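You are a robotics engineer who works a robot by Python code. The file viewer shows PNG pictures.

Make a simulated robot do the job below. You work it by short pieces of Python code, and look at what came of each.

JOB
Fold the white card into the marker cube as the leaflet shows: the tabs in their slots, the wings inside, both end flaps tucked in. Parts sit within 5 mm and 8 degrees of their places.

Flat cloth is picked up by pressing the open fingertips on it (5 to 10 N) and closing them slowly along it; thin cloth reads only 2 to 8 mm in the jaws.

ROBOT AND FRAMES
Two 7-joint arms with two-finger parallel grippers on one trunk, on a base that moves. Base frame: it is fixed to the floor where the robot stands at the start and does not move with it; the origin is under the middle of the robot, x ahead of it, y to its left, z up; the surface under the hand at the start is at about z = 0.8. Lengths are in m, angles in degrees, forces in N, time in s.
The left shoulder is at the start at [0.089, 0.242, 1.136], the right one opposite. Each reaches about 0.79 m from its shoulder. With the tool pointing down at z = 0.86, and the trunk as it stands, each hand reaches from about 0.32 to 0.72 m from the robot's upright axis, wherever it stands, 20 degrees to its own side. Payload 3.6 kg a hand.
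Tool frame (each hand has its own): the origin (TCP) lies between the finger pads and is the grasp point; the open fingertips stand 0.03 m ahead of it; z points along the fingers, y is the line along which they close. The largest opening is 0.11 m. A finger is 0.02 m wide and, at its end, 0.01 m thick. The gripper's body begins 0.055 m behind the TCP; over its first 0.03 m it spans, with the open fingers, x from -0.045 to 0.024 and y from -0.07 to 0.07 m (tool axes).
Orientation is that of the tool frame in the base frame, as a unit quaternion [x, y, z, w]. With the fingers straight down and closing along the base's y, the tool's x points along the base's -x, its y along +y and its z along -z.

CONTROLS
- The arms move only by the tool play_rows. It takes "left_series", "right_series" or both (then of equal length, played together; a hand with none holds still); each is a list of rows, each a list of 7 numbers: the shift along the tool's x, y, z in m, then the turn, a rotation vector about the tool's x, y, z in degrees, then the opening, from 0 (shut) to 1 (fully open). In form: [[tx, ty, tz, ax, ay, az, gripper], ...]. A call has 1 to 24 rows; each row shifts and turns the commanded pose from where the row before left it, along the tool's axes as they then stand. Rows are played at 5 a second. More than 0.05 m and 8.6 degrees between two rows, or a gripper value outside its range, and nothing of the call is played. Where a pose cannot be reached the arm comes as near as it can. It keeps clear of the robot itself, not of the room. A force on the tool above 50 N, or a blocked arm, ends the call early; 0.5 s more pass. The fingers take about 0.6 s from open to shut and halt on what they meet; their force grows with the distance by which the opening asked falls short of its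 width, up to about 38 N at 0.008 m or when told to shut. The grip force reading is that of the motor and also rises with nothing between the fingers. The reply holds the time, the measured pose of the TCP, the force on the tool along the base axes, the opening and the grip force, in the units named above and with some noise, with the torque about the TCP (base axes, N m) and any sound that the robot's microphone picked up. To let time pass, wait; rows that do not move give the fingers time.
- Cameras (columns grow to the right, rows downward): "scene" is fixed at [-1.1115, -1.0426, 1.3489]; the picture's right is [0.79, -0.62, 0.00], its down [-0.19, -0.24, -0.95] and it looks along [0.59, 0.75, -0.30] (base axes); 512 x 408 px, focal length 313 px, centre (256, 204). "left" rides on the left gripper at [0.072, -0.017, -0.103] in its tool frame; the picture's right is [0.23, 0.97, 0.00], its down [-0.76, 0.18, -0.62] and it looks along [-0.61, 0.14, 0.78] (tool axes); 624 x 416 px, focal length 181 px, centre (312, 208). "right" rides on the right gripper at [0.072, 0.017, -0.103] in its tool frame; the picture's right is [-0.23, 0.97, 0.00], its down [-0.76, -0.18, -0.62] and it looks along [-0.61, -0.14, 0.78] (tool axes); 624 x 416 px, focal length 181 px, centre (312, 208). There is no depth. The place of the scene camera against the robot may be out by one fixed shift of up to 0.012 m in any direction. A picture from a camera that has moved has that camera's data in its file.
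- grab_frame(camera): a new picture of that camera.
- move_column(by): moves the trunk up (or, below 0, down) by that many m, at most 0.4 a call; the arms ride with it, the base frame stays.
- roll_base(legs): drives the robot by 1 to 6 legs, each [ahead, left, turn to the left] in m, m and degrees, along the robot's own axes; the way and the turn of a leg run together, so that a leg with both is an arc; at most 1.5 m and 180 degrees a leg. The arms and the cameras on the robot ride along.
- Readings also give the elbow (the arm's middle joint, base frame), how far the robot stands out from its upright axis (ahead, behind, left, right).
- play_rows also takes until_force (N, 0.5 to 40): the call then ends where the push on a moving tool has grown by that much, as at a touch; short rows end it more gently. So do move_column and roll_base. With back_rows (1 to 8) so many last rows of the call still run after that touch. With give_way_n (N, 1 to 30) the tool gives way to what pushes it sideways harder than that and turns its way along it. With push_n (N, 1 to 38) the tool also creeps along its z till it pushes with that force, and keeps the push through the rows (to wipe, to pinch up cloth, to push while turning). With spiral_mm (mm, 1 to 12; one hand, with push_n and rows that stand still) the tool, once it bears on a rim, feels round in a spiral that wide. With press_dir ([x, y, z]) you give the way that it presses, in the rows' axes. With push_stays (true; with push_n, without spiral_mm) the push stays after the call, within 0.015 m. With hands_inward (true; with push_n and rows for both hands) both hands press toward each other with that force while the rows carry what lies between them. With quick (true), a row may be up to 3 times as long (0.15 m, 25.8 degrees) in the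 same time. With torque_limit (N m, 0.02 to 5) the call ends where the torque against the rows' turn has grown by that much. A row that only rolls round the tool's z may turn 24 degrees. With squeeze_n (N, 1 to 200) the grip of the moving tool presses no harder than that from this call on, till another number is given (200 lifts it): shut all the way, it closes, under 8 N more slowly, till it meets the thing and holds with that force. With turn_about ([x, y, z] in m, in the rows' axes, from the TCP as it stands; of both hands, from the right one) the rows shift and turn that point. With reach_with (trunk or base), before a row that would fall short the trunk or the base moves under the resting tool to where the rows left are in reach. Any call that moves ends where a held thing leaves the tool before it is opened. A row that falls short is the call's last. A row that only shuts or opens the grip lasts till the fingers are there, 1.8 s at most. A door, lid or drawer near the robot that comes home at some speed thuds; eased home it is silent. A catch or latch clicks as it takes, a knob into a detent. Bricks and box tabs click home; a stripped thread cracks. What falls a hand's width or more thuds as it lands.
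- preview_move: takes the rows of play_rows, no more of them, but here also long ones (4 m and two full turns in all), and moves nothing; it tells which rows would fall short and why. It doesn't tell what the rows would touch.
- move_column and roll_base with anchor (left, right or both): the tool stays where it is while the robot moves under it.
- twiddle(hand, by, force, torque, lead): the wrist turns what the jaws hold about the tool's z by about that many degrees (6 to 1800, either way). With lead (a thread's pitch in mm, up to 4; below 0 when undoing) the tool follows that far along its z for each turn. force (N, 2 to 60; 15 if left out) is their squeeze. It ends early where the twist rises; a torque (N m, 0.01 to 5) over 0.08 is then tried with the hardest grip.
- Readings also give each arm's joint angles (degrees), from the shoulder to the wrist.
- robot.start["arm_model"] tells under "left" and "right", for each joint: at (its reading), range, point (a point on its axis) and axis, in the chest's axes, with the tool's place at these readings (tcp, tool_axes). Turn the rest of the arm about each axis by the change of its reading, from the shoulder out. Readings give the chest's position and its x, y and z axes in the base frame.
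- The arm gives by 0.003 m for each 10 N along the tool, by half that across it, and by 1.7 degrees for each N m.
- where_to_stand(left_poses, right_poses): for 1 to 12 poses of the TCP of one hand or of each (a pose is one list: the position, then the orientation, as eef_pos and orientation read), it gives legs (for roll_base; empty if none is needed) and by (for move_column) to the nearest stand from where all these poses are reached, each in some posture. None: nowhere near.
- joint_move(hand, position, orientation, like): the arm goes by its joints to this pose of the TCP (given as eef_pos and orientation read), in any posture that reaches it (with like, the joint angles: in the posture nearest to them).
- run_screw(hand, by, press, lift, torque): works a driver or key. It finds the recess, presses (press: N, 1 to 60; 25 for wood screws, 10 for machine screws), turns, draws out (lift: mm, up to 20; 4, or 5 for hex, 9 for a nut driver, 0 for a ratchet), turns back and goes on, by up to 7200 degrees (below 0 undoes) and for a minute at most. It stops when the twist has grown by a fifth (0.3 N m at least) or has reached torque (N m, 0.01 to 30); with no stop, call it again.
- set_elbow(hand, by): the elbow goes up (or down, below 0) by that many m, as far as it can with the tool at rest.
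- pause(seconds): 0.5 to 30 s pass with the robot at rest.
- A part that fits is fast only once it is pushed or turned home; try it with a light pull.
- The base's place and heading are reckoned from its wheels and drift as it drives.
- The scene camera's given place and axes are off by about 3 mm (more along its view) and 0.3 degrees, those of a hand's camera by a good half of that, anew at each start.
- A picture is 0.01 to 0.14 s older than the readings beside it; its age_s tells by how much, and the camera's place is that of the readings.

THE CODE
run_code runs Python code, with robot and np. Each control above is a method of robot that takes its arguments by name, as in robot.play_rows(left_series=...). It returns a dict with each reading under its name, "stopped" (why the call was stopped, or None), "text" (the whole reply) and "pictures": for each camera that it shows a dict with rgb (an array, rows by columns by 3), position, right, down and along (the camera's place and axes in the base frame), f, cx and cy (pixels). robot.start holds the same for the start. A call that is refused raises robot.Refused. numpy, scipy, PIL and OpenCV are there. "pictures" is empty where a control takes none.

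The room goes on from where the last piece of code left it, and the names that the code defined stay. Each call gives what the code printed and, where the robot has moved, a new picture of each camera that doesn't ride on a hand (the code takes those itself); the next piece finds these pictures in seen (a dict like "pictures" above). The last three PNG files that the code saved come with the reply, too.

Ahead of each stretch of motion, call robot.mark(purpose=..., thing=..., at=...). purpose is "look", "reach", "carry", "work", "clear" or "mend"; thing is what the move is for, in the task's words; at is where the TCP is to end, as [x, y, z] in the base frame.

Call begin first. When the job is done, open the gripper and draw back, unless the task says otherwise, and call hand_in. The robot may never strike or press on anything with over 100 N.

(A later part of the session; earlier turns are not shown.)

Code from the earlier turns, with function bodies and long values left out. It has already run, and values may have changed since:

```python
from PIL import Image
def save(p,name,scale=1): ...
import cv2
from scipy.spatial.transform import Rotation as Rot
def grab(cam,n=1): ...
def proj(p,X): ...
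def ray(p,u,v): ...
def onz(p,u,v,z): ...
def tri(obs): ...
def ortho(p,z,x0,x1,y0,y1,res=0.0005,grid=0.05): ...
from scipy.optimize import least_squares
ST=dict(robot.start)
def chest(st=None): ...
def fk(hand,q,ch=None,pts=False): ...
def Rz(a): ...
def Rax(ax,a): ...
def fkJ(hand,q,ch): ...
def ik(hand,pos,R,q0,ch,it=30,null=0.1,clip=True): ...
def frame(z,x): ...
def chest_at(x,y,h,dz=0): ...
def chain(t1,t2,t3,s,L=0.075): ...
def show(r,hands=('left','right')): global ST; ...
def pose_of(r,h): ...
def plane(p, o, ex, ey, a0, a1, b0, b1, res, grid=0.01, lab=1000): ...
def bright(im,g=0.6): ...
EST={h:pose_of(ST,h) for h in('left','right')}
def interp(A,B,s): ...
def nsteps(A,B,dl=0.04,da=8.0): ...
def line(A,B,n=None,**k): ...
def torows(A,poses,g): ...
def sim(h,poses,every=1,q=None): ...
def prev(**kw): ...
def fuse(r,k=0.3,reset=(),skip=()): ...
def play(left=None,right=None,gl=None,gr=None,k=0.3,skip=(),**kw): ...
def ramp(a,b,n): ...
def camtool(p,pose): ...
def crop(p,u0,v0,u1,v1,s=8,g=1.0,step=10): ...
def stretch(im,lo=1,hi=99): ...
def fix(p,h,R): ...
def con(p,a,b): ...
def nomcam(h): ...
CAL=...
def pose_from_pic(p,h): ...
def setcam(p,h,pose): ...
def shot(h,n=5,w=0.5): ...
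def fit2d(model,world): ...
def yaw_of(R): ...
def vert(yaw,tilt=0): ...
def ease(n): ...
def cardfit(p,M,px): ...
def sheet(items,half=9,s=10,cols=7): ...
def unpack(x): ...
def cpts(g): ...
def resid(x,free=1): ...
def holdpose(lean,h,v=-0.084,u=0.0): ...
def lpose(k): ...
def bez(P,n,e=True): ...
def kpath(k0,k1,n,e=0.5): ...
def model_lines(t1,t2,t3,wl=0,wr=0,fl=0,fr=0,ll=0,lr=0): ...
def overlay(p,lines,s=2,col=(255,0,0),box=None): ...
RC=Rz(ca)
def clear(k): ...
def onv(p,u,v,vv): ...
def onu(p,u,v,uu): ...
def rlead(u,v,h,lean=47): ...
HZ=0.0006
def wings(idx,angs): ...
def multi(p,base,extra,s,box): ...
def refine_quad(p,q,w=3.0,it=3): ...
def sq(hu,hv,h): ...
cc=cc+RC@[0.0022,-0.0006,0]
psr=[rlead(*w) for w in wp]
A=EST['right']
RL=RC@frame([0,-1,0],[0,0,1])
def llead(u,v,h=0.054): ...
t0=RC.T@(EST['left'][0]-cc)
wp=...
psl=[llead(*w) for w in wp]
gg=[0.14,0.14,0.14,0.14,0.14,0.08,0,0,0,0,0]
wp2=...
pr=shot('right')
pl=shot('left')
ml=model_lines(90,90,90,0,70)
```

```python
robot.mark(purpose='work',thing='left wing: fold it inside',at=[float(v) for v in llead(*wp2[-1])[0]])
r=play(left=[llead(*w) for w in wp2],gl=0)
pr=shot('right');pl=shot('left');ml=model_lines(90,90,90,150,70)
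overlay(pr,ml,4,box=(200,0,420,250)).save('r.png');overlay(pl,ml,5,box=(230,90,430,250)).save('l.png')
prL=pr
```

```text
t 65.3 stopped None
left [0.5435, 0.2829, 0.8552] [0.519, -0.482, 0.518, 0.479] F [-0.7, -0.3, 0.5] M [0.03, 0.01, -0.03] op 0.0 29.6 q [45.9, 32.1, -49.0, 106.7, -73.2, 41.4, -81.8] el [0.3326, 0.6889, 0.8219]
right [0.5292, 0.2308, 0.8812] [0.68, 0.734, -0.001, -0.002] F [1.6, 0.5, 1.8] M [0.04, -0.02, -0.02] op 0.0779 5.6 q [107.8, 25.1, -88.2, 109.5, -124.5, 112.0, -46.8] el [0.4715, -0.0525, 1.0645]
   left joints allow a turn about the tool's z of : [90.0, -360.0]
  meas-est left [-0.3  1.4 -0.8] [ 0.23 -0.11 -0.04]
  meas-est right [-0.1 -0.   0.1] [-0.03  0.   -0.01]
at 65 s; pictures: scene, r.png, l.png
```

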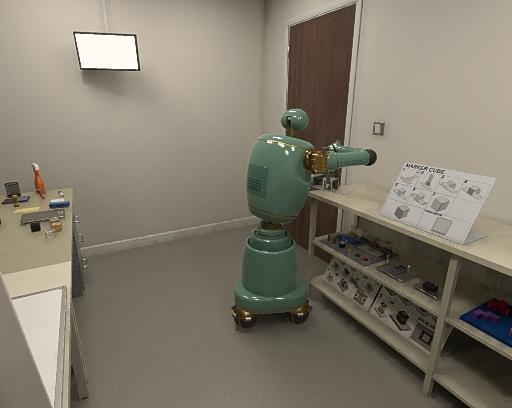

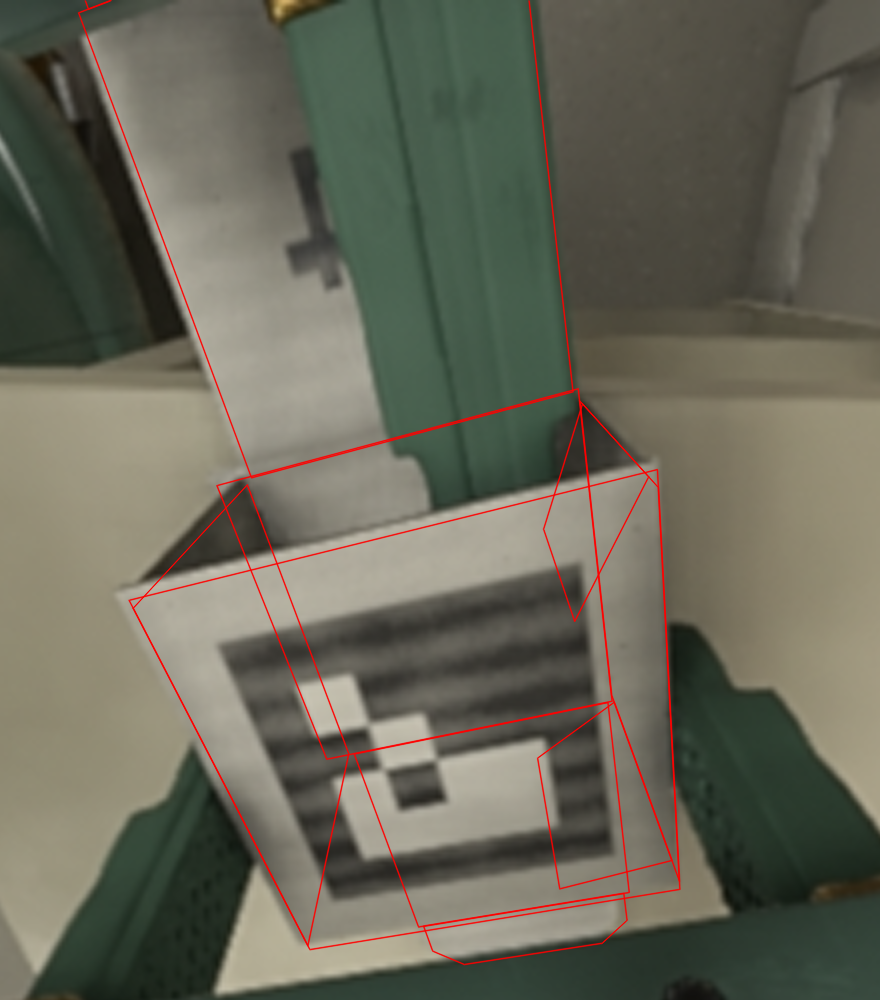

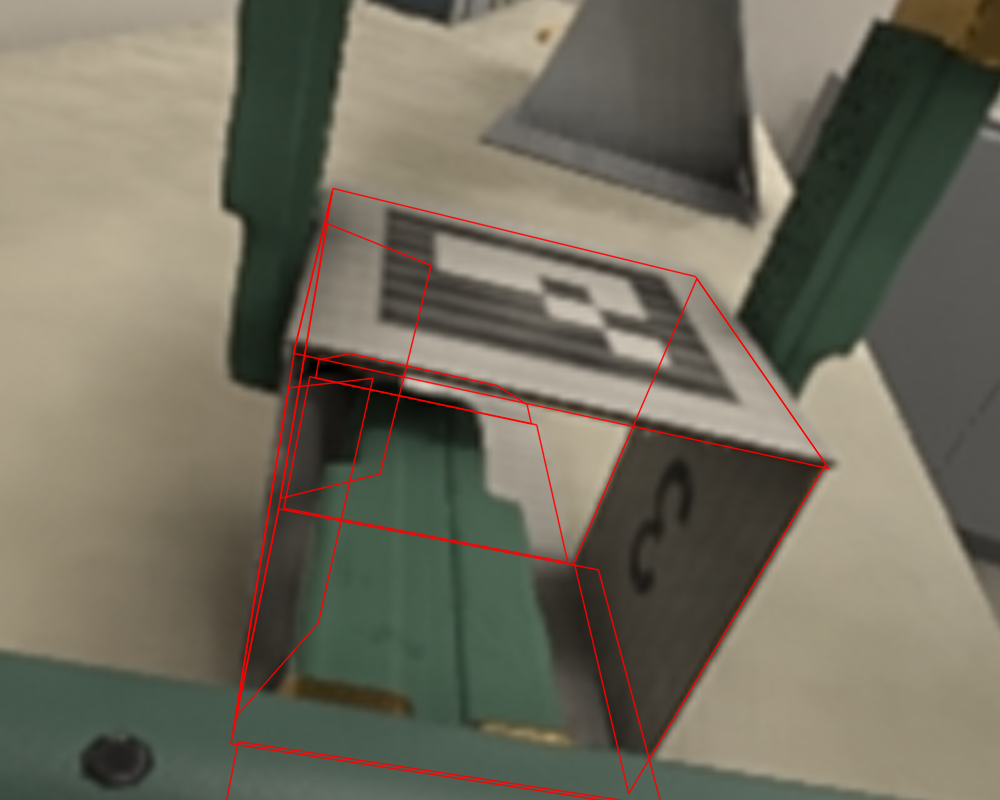

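```python
LF=73.1;LL=22.5;TH=1.5;HV=37.6
def dv(a): return np.array([np.cos(np.radians(a)),np.sin(np.radians(a))])
def Cr(al): return np.array([HV,0])+LF*dv(al)
# hand state in the (v,h) plane, mm: (cv,ch,rho,w)
def from_a(a,rho,w): return np.r_[np.array(a)+w/2*dv(rho)+10*dv(rho+90),rho,w]
def from_b(b,rho,w): return np.r_[np.array(b)-w/2*dv(rho)+10*dv(rho+90),rho,w]
def fork(a,bt):
    d=np.array(bt,float)-a;w=np.sqrt(d@d-400);rho=np.degrees(np.arctan2(d[1],d[0])-np.arctan2(20,w));return from_a(Cr(0)+a,rho,w)
def onflap(al,sb,g=0): return Cr(al)-sb*dv(al)+(TH+g)*dv(al-90)
def onlip(al,be,sa): return Cr(al)+sa*dv(al+be)+TH*dv(al+be-90)
def vee(al,be,sa=11.5,sb=13):
    a=onlip(al,be,sa);b=onflap(al,sb);d=b-a;return from_a(a,np.degrees(np.arctan2(d[1],d[0])),np.linalg.norm(d))
def oncrease(al,rho,xc,g,w): return from_b(Cr(al)+(TH+g)*dv(rho)-(xc+10)*dv(rho+90),rho,w)
S0=fork((-20,4),(16,-5.5))
sweep=[(fork((-20,0.5),(16,-1.5)),0,0),(fork((-20,0.3),(16,3.3)),0,17),(fork((-20,0.3),(14.8,8)),0,34),(fork((-20,0.3),(13.2,12.7)),0,48),(fork((-20,0.3),(11,17)),0,61),(from_a(Cr(0)+(-20,0.6),2,26.3),0,77),(from_a(Cr(0)+(-20,1.7),9,23.3),0,92),(from_a(Cr(0)+(-20,2.6),15,20.4),0,104)]
swap=[(oncrease(0,8,-15,1.5,27),0,94),(oncrease(0,0,-11,3,35),0,82),(oncrease(0,-8,-7,4,41),0,72),(oncrease(0,-16,-3,4,44),0,62),(oncrease(0,-24,0,4,44),0,52),(oncrease(0,-32,2,3.5,44),0,52),(oncrease(1,-40,3,2.5,44),0,52),(oncrease(4,-48,3,1.5,44),2,52),(oncrease(9,-56,3,0.5,44),9,52),(oncrease(16,-64,3,0,44),16,52)]
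swap+=[(from_b(onflap(al,13),rho,w),al,52) for al,rho,w in((24,-72,44),(32,-80,44),(39,-88,43),(45,-96,41),(49,-103,36),(50,-106,29))]
bend=[(vee(al,be),al,be) for al,be in((50,56),(51,68),(53,80),(55,92),(58,101),(61,107))]
tuck=[(vee(al,be),al,be) for al,be in((66,107),(71,107),(75.5,106))]
def draw_states(L,name,cols=8,sc=1.5):
    tiles=[]
    for s,al,be in L:
        im=np.full((int(150*sc),int(125*sc),3),255,np.uint8)
        T=lambda P:np.round((np.array(P)*[1,-1]+[-20,115])*sc*16).astype(np.int32)
        for P in([(0,0),(HV,0),Cr(al),Cr(al)+LL*dv(al+be)],[(0,75.7),(37.7,75.7)]): cv2.polylines(im,[T(P)],False,(0,0,0),1,cv2.LINE_AA,4)
        e=dv(s[2]);x=dv(s[2]+90)
        for sg,col in((-1,(255,0,0)),(1,(0,0,255))):
            cv2.polylines(im,[T([s[:2]+sg*(s[3]/2+i)*e+j*x for i,j in((0,-10),(10,-10),(10,10),(0,10))])],True,col,1,cv2.LINE_AA,4)
        cv2.putText(im,'%d %d'%(s[2],s[3]),(2,12),0,0.4,(0,0,0),1);im[-1]=128;im[:,-1]=128;tiles.append(im)
    while len(tiles)%cols: tiles.append(np.zeros_like(tiles[0]))
    Image.fromarray(np.vstack([np.hstack(tiles[i:i+cols]) for i in range(0,len(tiles),cols)])).save(name)
home=[(from_b(onflap(al,13),rho,w),al,be) for al,rho,w,be in((77,-58,22,98),(81,-65,26,97),(86,-70,26,94),(90,-70,26,90))]
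allS=[(S0,0,0)]+sweep+swap+bend+tuck+home
draw_states(allS,'o.png');print(np.abs(np.diff([s[0][2] for s in allS])).max())
def comp(A,B): return A[0]+A[1]@B[0],A[1]@B[1]
def inv(A): return -A[1].T@A[0],A[1].T
def relpose(s,ut=-0.012,psi=90):
    R=Rz(psi-90)@frame([1,0,0],[0,*dv(s[2]+90)])
    return np.array([ut,s[0]/1000,s[1]/1000])-0.03*R[:,2],R
CT=comp(inv(prL['pose']),(cc+[0,0,HZ],RC));print(CT)
W1=(np.array([0.56,0.20,0.905]),Rz(-50))
cube0=comp(EST['right'],CT)
N=14;tips=bez([[0.010,0.05,0.054],[0.005,0.105,0.06],[-0.065,0.11,0.06],[-0.062,S0[0]/1000,0.0],[-0.048,S0[0]/1000,S0[1]/1000]],N)
psl=[llead(0.013,0.022),llead(0.010,0.036),llead(0.010,0.05)];psr=[EST['right']]*3
for i,s in enumerate(0.5*ease(N)+0.5*ramp(0,1,N)):
    Wc=interp(cube0,W1,s);Wc=(np.r_[Wc[0][:2],cube0[0][2]+(W1[0][2]-cube0[0][2])*(1-(1-s)**1.6)],Wc[1])
    psr.append(comp(Wc,inv(CT)));psl.append(comp(Wc,relpose([tips[i][1]*1000,tips[i][2]*1000,S0[2]*s**2],tips[i][0],90*s)))
print(robot.preview_move(left_series=torows(EST['left'],psl,0),right_series=torows(EST['right'],psr,0))['text'])
rows=np.array(torows(EST['left'],psl,0));print(np.linalg.norm(rows[:,:3],axis=1).max(),np.linalg.norm(rows[:,3:6],axis=1).max())
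pl2_=psl[2::4]+[psl[-1]]+[comp(W1,relpose(s[0])) for s in allS[1::2]];pr2_=psr[2::4]+[psr[-1]]*(len(pl2_)-len(psr[2::4]));print(len(pl2_))
print(robot.preview_move(left_series=torows(EST['left'],pl2_,0.3),right_series=torows(EST['right'],pr2_,0))['text'])
sim('left',psl+[comp(W1,relpose(s[0])) for s in allS],6);sim('right',psr,6)
```

```text
10.403810983338055
(array([0.0052, 0.0012, 0.0786]), array([[ 0.001 ,  1.    ,  0.0017],
       [ 1.    , -0.001 , -0.0045],
       [-0.0045,  0.0017, -1.    ]]))
every row is in reach
0.014317821063276373 6.310621021312627
24
every row is in reach
0 [ 45.  33. -48. 108. -72.  42. -82.] 0.0 el [0.33 0.69 0.82] wr [0.52 0.48 0.86]
6 [ 42.  45. -43. 120. -73.  31. -67.] 0.0 el [0.3  0.74 0.85] wr [0.49 0.53 0.89]
12 [  36.   42.  -38.  128. -128.   22.   13.] 0.0 el [0.28 0.73 0.83] wr [0.46 0.52 0.91]
18 [  35.   18.  -33.  118. -150.   37.   19.] 0.0 el [0.3  0.62 0.78] wr [0.49 0.45 0.9 ]
24 [  41.   24.  -40.  120. -160.   35.   -9.] 0.0 el [0.32 0.65 0.8 ] wr [0.49 0.44 0.92]
30 [  31.   12.  -28.  120. -152.   44.   -2.] 0.0 el [0.28 0.59 0.76] wr [0.48 0.44 0.91]
36 [  30.   -3.  -18.  124. -157.   63.   31.] 0.0 el [0.28 0.51 0.76] wr [0.48 0.44 0.95]
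42 [  30.   -6.  -17.  125. -160.   67.   60.] 0.0 el [0.28 0.5  0.76] wr [0.48 0.44 0.96]
48 [  36.    6.  -29.  128. -164.   58.   44.] 0.005 el [0.31 0.56 0.77] wr [0.46 0.42 0.97]
54 [  34.    1.  -29.  131. -164.   65.   46.] 0.0326 el [0.3  0.53 0.76] wr [0.44 0.41 0.98]
0 [ 108.   25.  -89.  109. -124.  111.  -47.] 0.0 el [ 0.47 -0.05  1.06] wr [0.53 0.23 1.07]
6 [ 114.   26.  -89.  108. -118.  112.  -36.] 0.0 el [ 0.47 -0.06  1.09] wr [0.54 0.22 1.11]
12 [ 121.   28.  -88.  104. -114.  117.  -16.] 0.0 el [ 0.46 -0.07  1.13] wr [0.55 0.2  1.16]
16 [ 123.   29.  -89.  102. -112.  117.   -5.] 0.0 el [ 0.45 -0.07  1.14] wr [0.56 0.2  1.17]
at 65 s; pictures: scene, o.png
```

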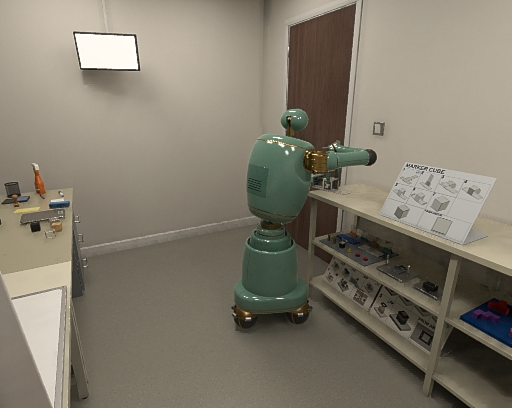

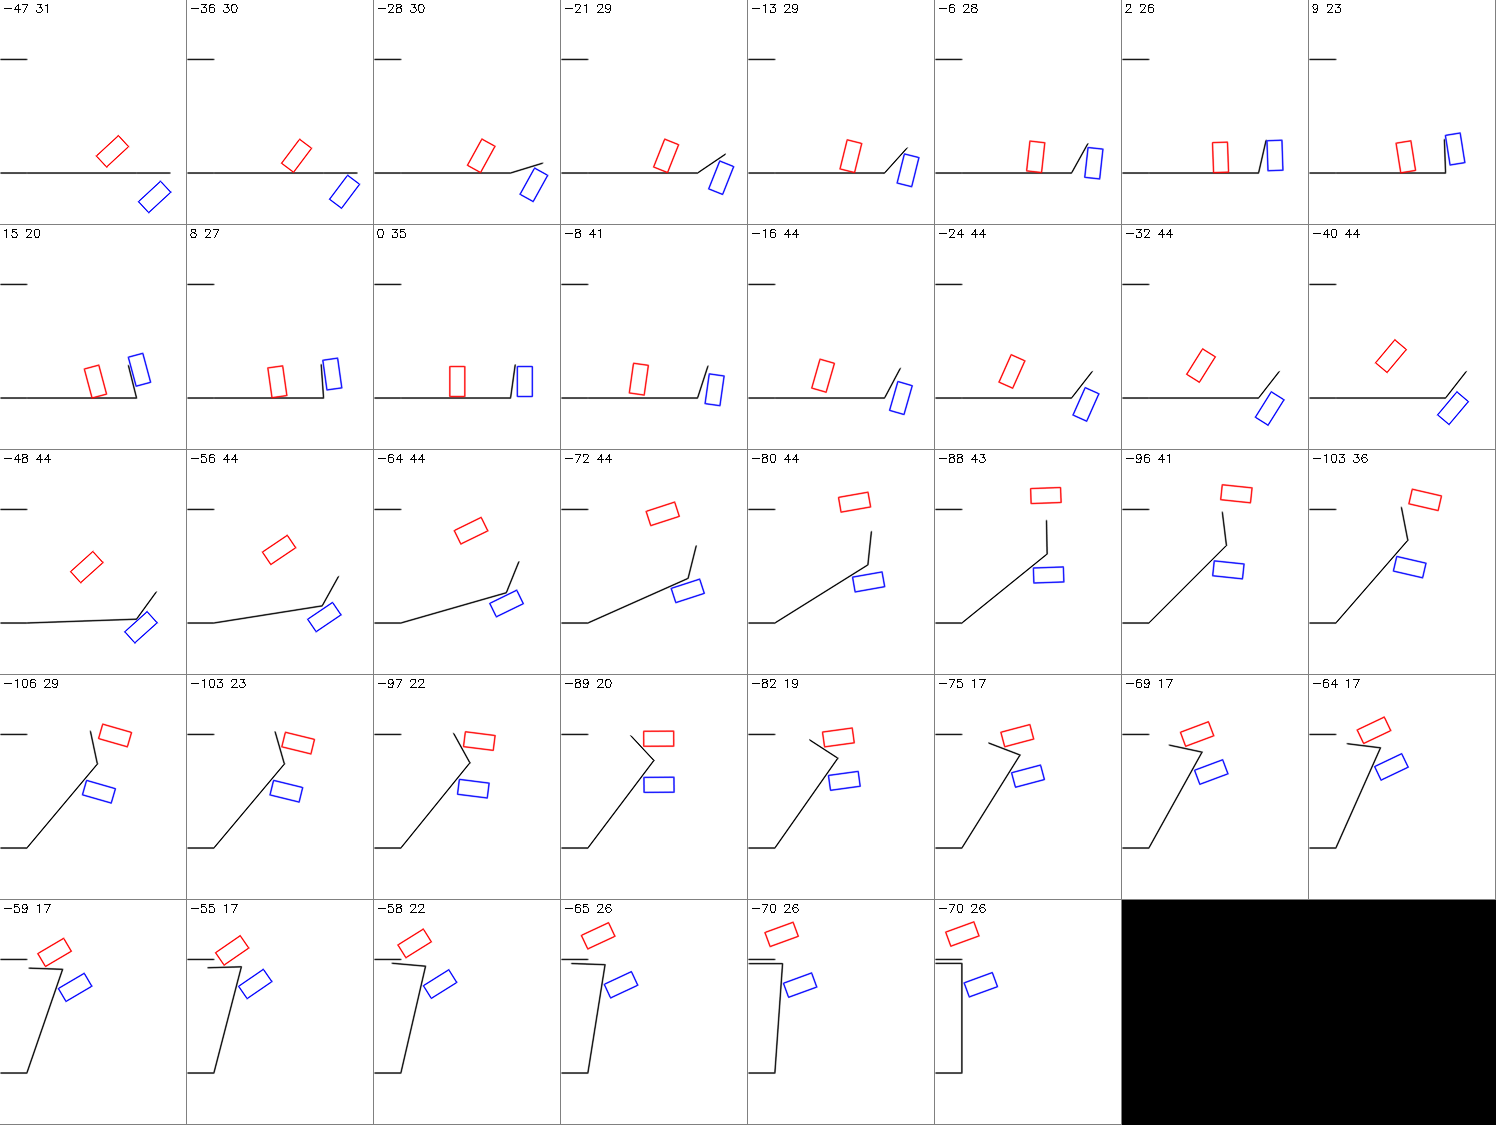

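```python
W1=(np.array([0.525,0.21,0.90]),Rz(-77));S0=fork((-20,3.2),(16,-4.5))
allS[0]=(S0,0,0)
N=14;tips=bez([[0.010,0.05,0.054],[0.005,0.105,0.06],[-0.065,0.11,0.06],[-0.062,S0[0]/1000,0.0],[-0.048,S0[0]/1000,S0[1]/1000]],N)
psl=[llead(0.013,0.022),llead(0.010,0.036),llead(0.010,0.05)];psr=[EST['right']]*3
for i,s in enumerate(0.5*ease(N)+0.5*ramp(0,1,N)):
    Wc=interp(cube0,W1,s);Wc=(np.r_[Wc[0][:2],cube0[0][2]+(W1[0][2]-cube0[0][2])*(1-(1-s)**1.6)],Wc[1])
    psr.append(comp(Wc,inv(CT)));psl.append(comp(Wc,relpose([tips[i][1]*1000,tips[i][2]*1000,S0[2]*s**2],tips[i][0],90*s)))
rows=np.array(torows(EST['left'],psl,0));print(np.linalg.norm(rows[:,:3],axis=1).max(),np.linalg.norm(rows[:,3:6],axis=1).max())
rows=np.array(torows(EST['right'],psr,0));print(np.linalg.norm(rows[:,:3],axis=1).max(),np.linalg.norm(rows[:,3:6],axis=1).max())
pl2_=psl[2::4]+[psl[-1]]+[comp(W1,relpose(s[0])) for s in allS[1::2]];pr2_=psr[2::4]+[psr[-1]]*(len(pl2_)-len(psr[2::4]))
print(robot.preview_move(left_series=torows(EST['left'],pl2_,0.3),right_series=torows(EST['right'],pr2_,0))['text'])
turn=[comp((W1[0],Rz(a_)@W1[1]),inv(CT)) for a_ in range(15,181,15)]
sim('left',psl+[comp(W1,relpose(s[0])) for s in allS],6);sim('right',psr+turn,6)
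print(np.array([p[0] for p in psl]).round(3).tolist())
```

```text
0.014646917088067833 5.468175940835359
0.01072389680376968 7.2411687676786975
every row is in reach
0 [ 45.  33. -48. 108. -72.  42. -82.] 0.0 el [0.33 0.69 0.82] wr [0.52 0.48 0.86]
6 [ 44.  43. -42. 115. -68.  43. -77.] 0.0 el [0.31 0.73 0.85] wr [0.52 0.54 0.89]
12 [ 50.  42. -45. 109. -65.  39. -53.] 0.0 el [0.34 0.73 0.86] wr [0.55 0.54 0.9 ]
18 [ 60.  30. -55.  99. -69.  31. -36.] 0.0 el [0.39 0.67 0.86] wr [0.58 0.46 0.9 ]
24 [ 58.  30. -52. 102. -77.  32. -74.] 0.0 el [0.38 0.67 0.86] wr [0.57 0.46 0.91]
30 [ 60.  31. -55. 103. -73.  29. -43.] 0.0 el [0.38 0.68 0.86] wr [0.57 0.46 0.91]
36 [ 71.  36. -64. 106. -65.  21.  11.] 0.0 el [0.41 0.7  0.91] wr [0.57 0.46 0.95]
42 [ 77.  38. -71. 108. -55.  16.  39.] 0.0 el [0.41 0.71 0.93] wr [0.56 0.46 0.95]
48 [ 77.  39. -71. 113. -71.  13.  19.] 0.0 el [0.41 0.71 0.94] wr [0.54 0.45 0.97]
54 [ 90.  41. -87. 119. -71.  -1.  37.] 0.0 el [0.43 0.72 0.99] wr [0.52 0.45 0.98]
0 [ 108.   25.  -89.  109. -124.  111.  -47.] 0.0 el [ 0.47 -0.05  1.06] wr [0.53 0.23 1.07]
6 [ 113.   26.  -88.  110. -119.  113.  -28.] 0.0 el [ 0.47 -0.06  1.09] wr [0.53 0.22 1.11]
12 [ 119.   28.  -85.  110. -116.  119.   10.] 0.0 el [ 0.46 -0.07  1.12] wr [0.52 0.21 1.16]
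18 [ 124.   29.  -89.  110. -110.  115.    0.] 0.0 el [ 0.45 -0.07  1.14] wr [0.52 0.21 1.17]
24 [ 130.   28.  -97.  108. -103.  107.  -89.] 0.0 el [ 0.44 -0.07  1.17] wr [0.53 0.21 1.17]
28 [ 132.   27. -100.  107. -100.  104. -149.] 0.0 el [ 0.44 -0.06  1.18] wr [0.53 0.21 1.17]
[[0.539, 0.289, 0.856], [0.535, 0.303, 0.856], [0.534, 0.317, 0.856], [0.535, 0.323, 0.864], [0.536, 0.331, 0.873], [0.537, 0.339, 0.883], [0.539, 0.346, 0.893], [0.541, 0.353, 0.901], [0.545, 0.358, 0.906], [0.552, 0.361, 0.909], [0.56, 0.361, 0.909], [0.571, 0.358, 0.907], [0.582, 0.351, 0.904], [0.593, 0.341, 0.901], [0.602, 0.33, 0.9], [0.609, 0.319, 0.899], [0.613, 0.31, 0.899]]
at 65 s; pictures: scene
```

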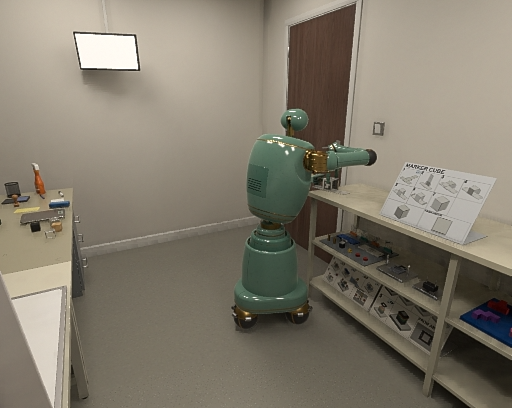

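```python
def gw(w): return float(w/110.0)
robot.mark(purpose='reach',thing='first end flap, its lip',at=[float(v) for v in comp(W1,relpose(S0))[0]])
gg=[0]*7+list(ramp(0,gw(S0[3]),5))+[gw(S0[3])]*5
r=play(left=psl,right=psr,gl=gg,gr=0.0,squeeze_n=10)
def cube_from(pr):
    global cc,RC
    Wc=comp(pr['pose'],CT);RC=Wc[1];cc=Wc[0]-RC@[0,0,HZ];return Wc
pr=shot('right');pl=shot('left');Wc=cube_from(pr);ml=model_lines(90,90,90,75,70)
overlay(pr,ml).save('r.png');overlay(pl,ml).save('l.png')
```

```text
t 69.2 stopped None
left [0.6126, 0.31, 0.8976] [0.679, -0.194, 0.342, 0.62] F [0.3, -0.4, 0.4] M [0.01, 0.06, -0.03] op 0.0307 0.0 q [56.6, 35.5, -51.7, 102.3, -65.3, 33.4, -31.4] el [0.3672, 0.7005, 0.862]
right [0.5209, 0.2092, 0.9785] [0.994, 0.112, 0.001, -0.003] F [-0.1, 0.5, -0.8] M [-0.02, 0.03, 0.0] op 0.0774 11.0 q [110.8, 26.9, -73.5, 110.0, -129.2, 133.7, 22.3] el [0.4679, -0.0609, 1.0879]
   left joints allow a turn about the tool's z of : [140.0, -310.0]
   right joints allow a turn about the tool's z of : [170.0, -200.0]
  meas-est left [-0.8 -0.5 -1.8] [-0.19  0.15 -0.06]
  meas-est right [ 1.3 -0.4 -0.1] [ 0.08 -0.04 -0.09]
at 69 s; pictures: scene, r.png, l.png
```

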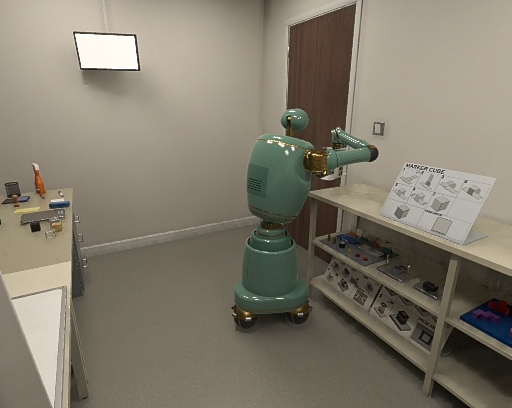

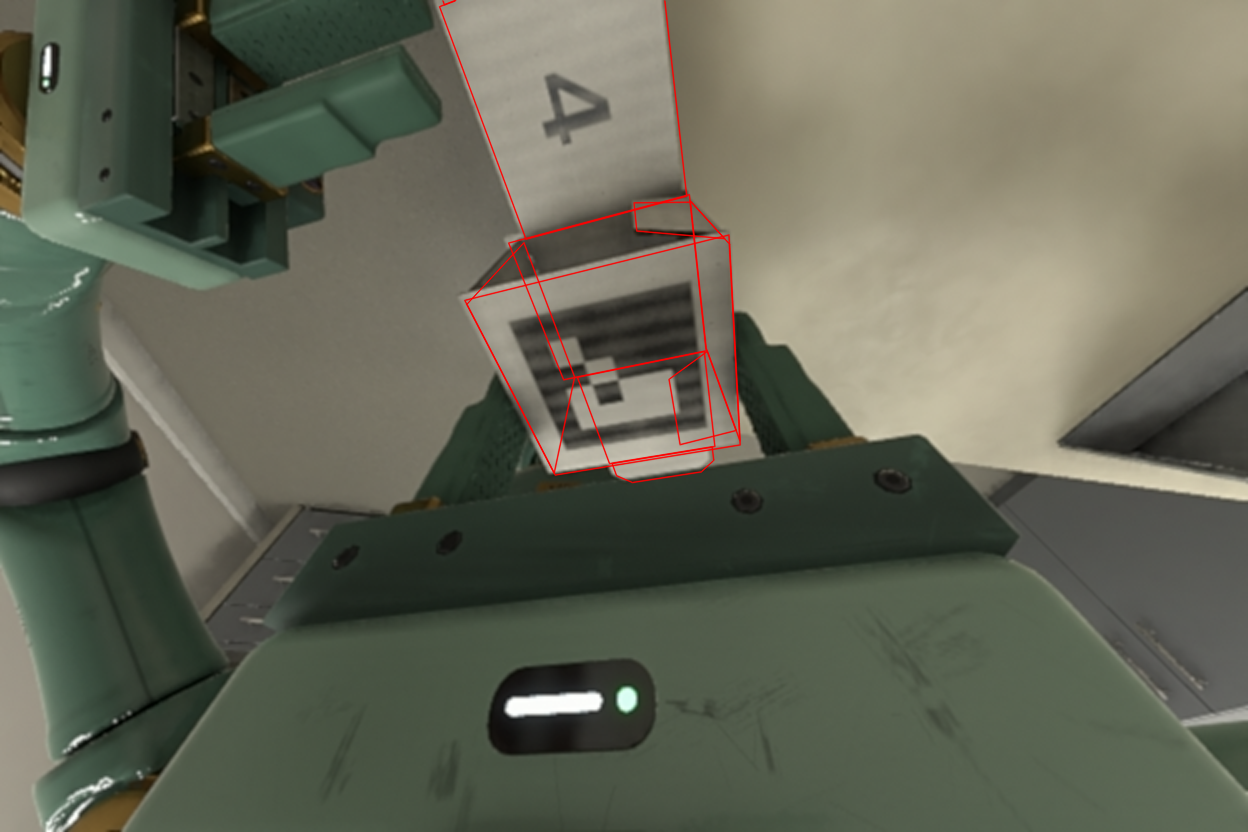

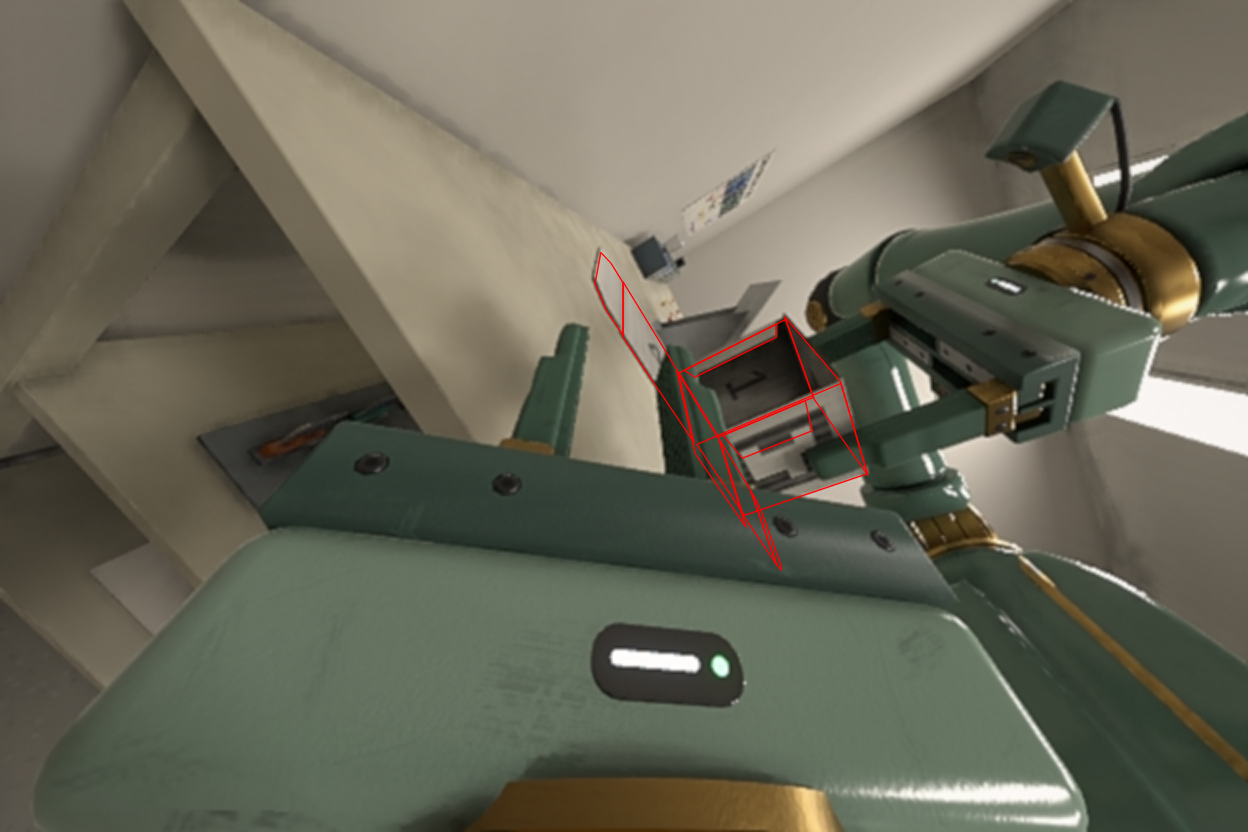

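```python
def finger_lines(pose,w):
    out=[]
    for s in(1,-1):
        out.append(pose[0]+np.array([[-0.01,s*w/2,0.005],[-0.01,s*w/2,0.03],[0.01,s*w/2,0.03],[0.01,s*w/2,0.005]])@pose[1].T)
    return out
def flap_lines(Wc,al,be):
    o=np.array([HV,0]);q=Cr(al);e=dv(al+be);P=lambda u,x:[u/1000,x[0]/1000,x[1]/1000]
    L=[[P(-36.3,o),P(-36.3,q),P(36.3,q),P(36.3,o)],[P(-34.5,q),P(-34.5,q+13*e),P(-25,q+LL*e),P(25,q+LL*e),P(34.5,q+13*e),P(34.5,q)],sq(0.0375,0.0375,0.0765)]
    return [Wc[0]+np.array(l)@Wc[1].T for l in L]
def view(al,be,w=0.4):
    global pr,pl
    pr=shot('right',w=0);pl=shot('left',w=0)
    ml=flap_lines(Wc,al,be)+finger_lines(pl['pose'],ST['left_opening'])
    bl=(260,105,440,255);br=(190,0,380,175)
    Image.fromarray(np.hstack([np.array(overlay(pl,m,4,box=bl)) for m in([],ml)])).save('l.png')
    Image.fromarray(np.hstack([np.array(overlay(pr,m,4,box=br)) for m in([],ml)])).save('r.png')
    for h,p in(('left',pl),('right',pr)): print('pic-est',h,((pose_from_pic(grab(h),h)[0]-EST[h][0])*1000).round(1))
EST['right']=pr['pose'];EST['left']=pl['pose'];Wc=comp(EST['right'],CT)
print('left in cube',comp(inv(Wc),EST['left'])[0]*1000,S0)
view(0,0)
```

```text
left in cube [-78.5675 106.9457  -1.738 ] [108.7     -0.65   -44.9794  30.9078]
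pic-est left [-1.3  0.4  0.2]
pic-est right [ 0.7 -0.3  0.5]
at 69 s; pictures: l.png, r.png
```

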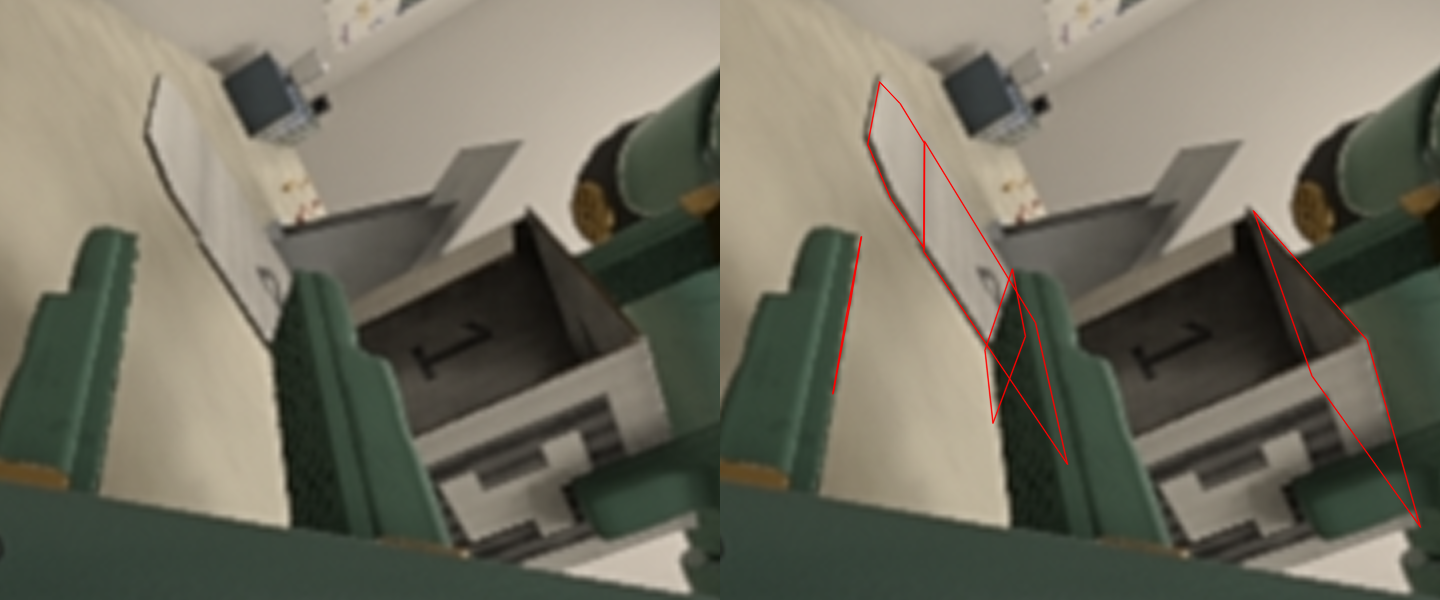

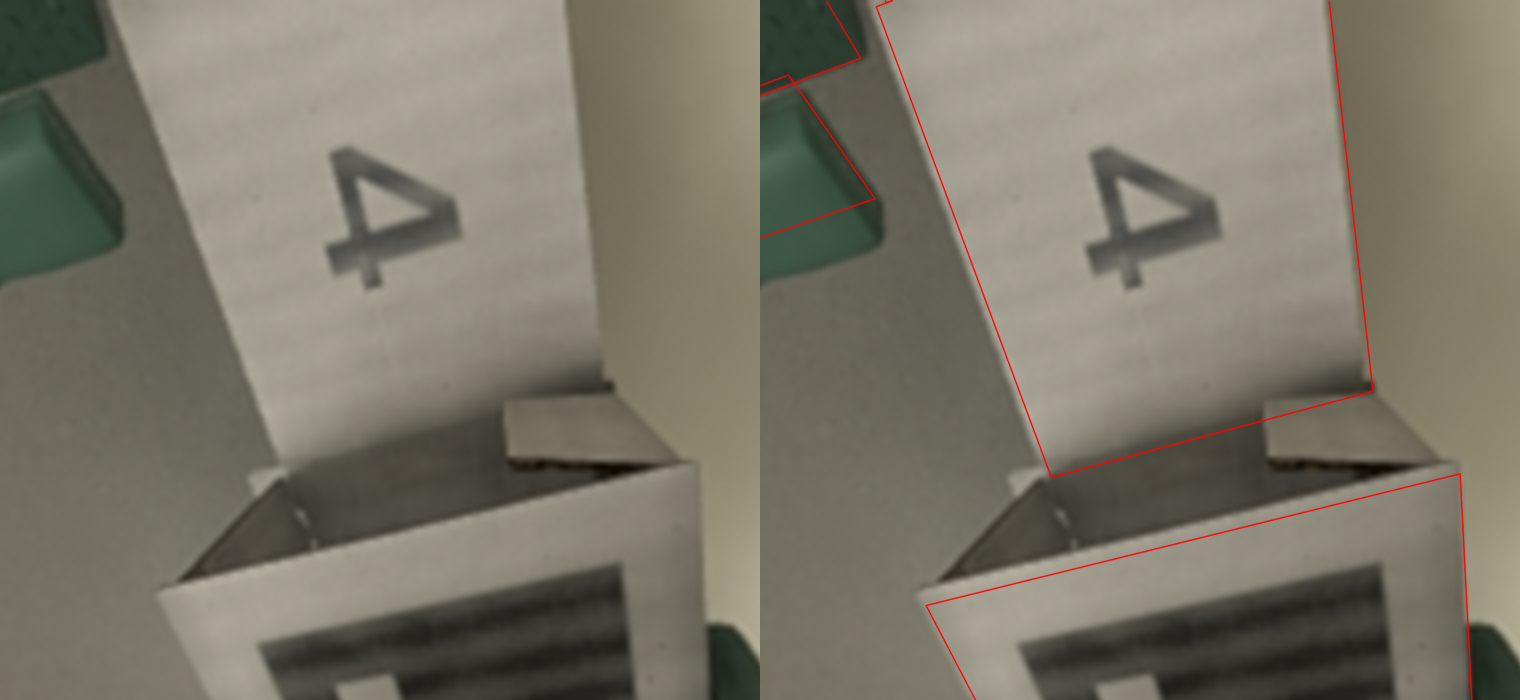

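```python
def fit_top(p,W,rot=False):
    q=refine_quad(p,proj(p,W[0]+sq(0.0267,0.0267,0.0765)@W[1].T),w=3.0)
    q=refine_quad(p,q,w=2.0)
    def f(x):
        R=W[1]@Rot.from_rotvec(x[3:]).as_matrix()
        return np.r_[((proj(p,W[0]+W[1]@(x[:3]+[0,0,0.0765])+sq(0.0267,0.0267,0)@R.T)-q)/0.25).ravel(),x[3:]/(0.05 if rot else 0.002),x[2]/0.0007]
    s=least_squares(f,np.zeros(6));print('top fit mm',(s.x[:3]*1000).round(1),'deg',np.degrees(s.x[3:]).round(2),'cost',round(s.cost,1));return s.x,q
x,q_ref=fit_top(pr,Wc);fit_top(pr,Wc,True)
Wc=(Wc[0]+Wc[1]@x[:3],Wc[1]);CT=comp(inv(EST['right']),CT)
CAL['left']=(CAL['left'][0]+[0,0.0003,0],CAL['left'][1])
def states(L,ut=-0.012): return [comp(Wc,relpose(s[0],ut)) for s in L],[gw(s[0][3]) for s in L]
ins=[comp(Wc,relpose(S0,u)) for u in(-0.042,-0.032,-0.022)]+[comp(Wc,relpose(0.55*S0+0.45*sweep[0][0],-0.015))]
ps,gg=states(sweep)
robot.mark(purpose='work',thing='first end flap: fold its lip up',at=[float(v) for v in ps[-1][0]])
r=play(left=ins+ps,gl=[gw(S0[3])]*4+gg,squeeze_n=200,k=0.25,skip=('right',))
view(0,104)
```

```text
top fit mm [-0.5  2.3  0.4] deg [ 0.01 -0.04 -0.18] cost 3.3
top fit mm [-0.6  2.3  0.4] deg [ 0.22 -0.07 -0.41] cost 0.3
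t 72.0 stopped None
left [0.6142, 0.2722, 0.9167] [0.492, -0.51, 0.608, 0.36] F [0.7, -0.3, 0.6] M [-0.02, 0.01, 0.07] op 0.0201 0.1 q [58.1, 29.5, -51.0, 102.7, -79.8, 32.4, -77.8] el [0.3828, 0.6688, 0.8589]
right [0.5207, 0.2091, 0.9784] [0.994, 0.113, -0.002, -0.002] F [-2.0, 0.1, -0.8] M [-0.05, 0.1, 0.02] op 0.0773 10.9 q [110.9, 26.8, -73.6, 109.9, -129.1, 133.8, 22.1] el [0.4689, -0.0642, 1.0867]
   left joints allow a turn about the tool's z of : [90.0, -360.0]
  meas-est left [ 0.1 -1.5  1.2] [ 0.21 -0.33  0.36]
  meas-est right [ 0.2 -0.2 -0.3] [-0.11  0.31  0.04]
pic-est left [1.  0.4 1.6]
pic-est right [-0.1  0.1  0.8]
at 72 s; pictures: scene, l.png, r.png
```

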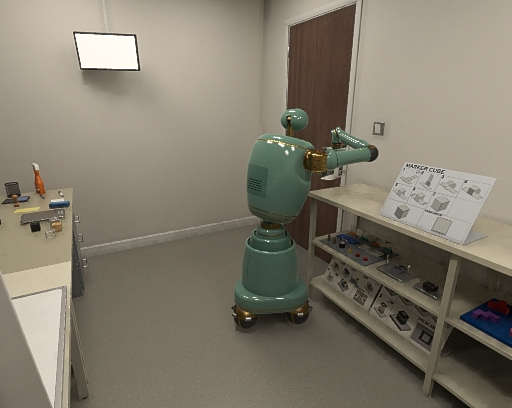

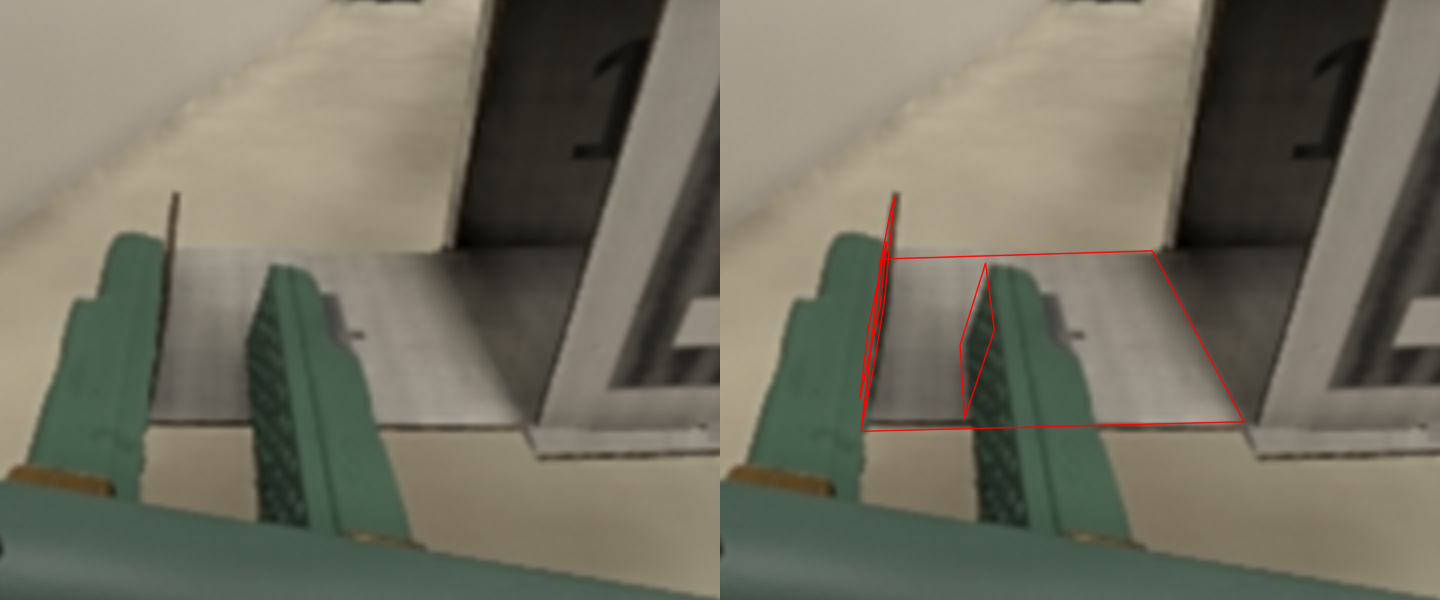

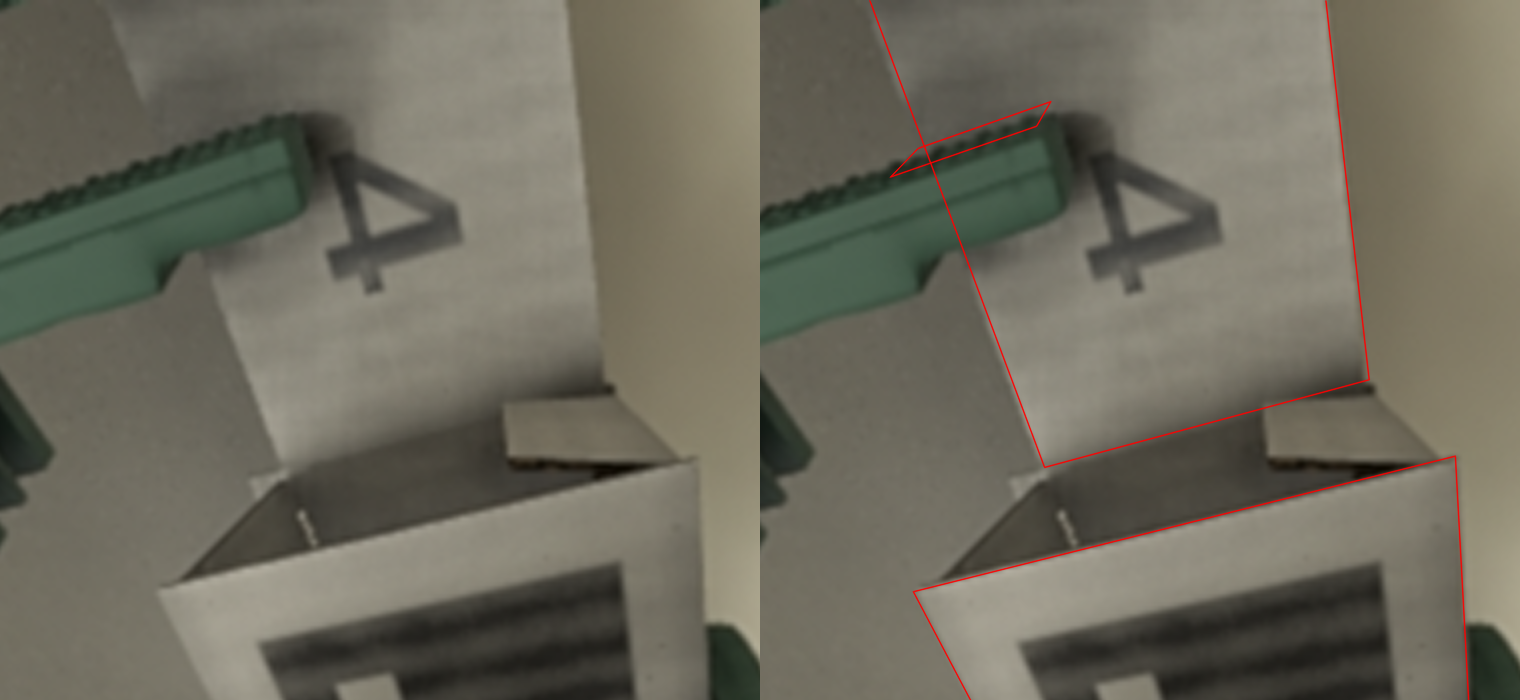

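```python
CAL['left']=(CAL['left'][0]-[0,0.0003,0],CAL['left'][1])
Wc=(Wc[0]+Wc[1]@[0,-0.001,0],Wc[1])
ps,gg=states(swap)
robot.mark(purpose='work',thing='first end flap: raise it and tuck its lip in',at=[float(v) for v in states(home)[0][-1][0]])
r=play(left=ps,gl=gg,k=0.4,skip=('right',))
view(50,52);fit_top(pr,Wc,True)
overlay(pl,flap_lines(Wc,50,52),3,box=(200,60,560,330)).save('o.png')
```

```text
t 75.6 stopped None
left [0.6072, 0.2727, 0.9577] [0.686, 0.178, -0.019, 0.705] F [1.7, 0.2, 0.5] M [-0.04, -0.04, 0.02] op 0.029 0.1 q [77.8, 37.9, -71.3, 107.5, -55.1, 15.9, 42.5] el [0.4173, 0.7056, 0.938]
right [0.5207, 0.2092, 0.9787] [0.994, 0.114, 0.002, -0.003] F [-0.5, 0.1, -0.2] M [0.0, 0.0, 0.0] op 0.0773 11.0 q [111.1, 26.9, -73.4, 110.0, -129.1, 133.8, 22.2] el [0.4689, -0.0642, 1.0867]
   left joints allow a turn about the tool's z of : [220.0, -250.0]
  meas-est left [0.9 0.8 0.9] [0.21 0.17 0.02]
  meas-est right [ 0.2 -0.1 -0. ] [ 0.05 -0.13  0.16]
pic-est left [-0.9  2.1 -0.1]
pic-est right [0.3 0.1 0.3]
top fit mm [-0.   1.1  0.1] deg [-0.26 -0.5  -0.35] cost 0.3
at 76 s; pictures: scene, l.png, r.png, o.png
```

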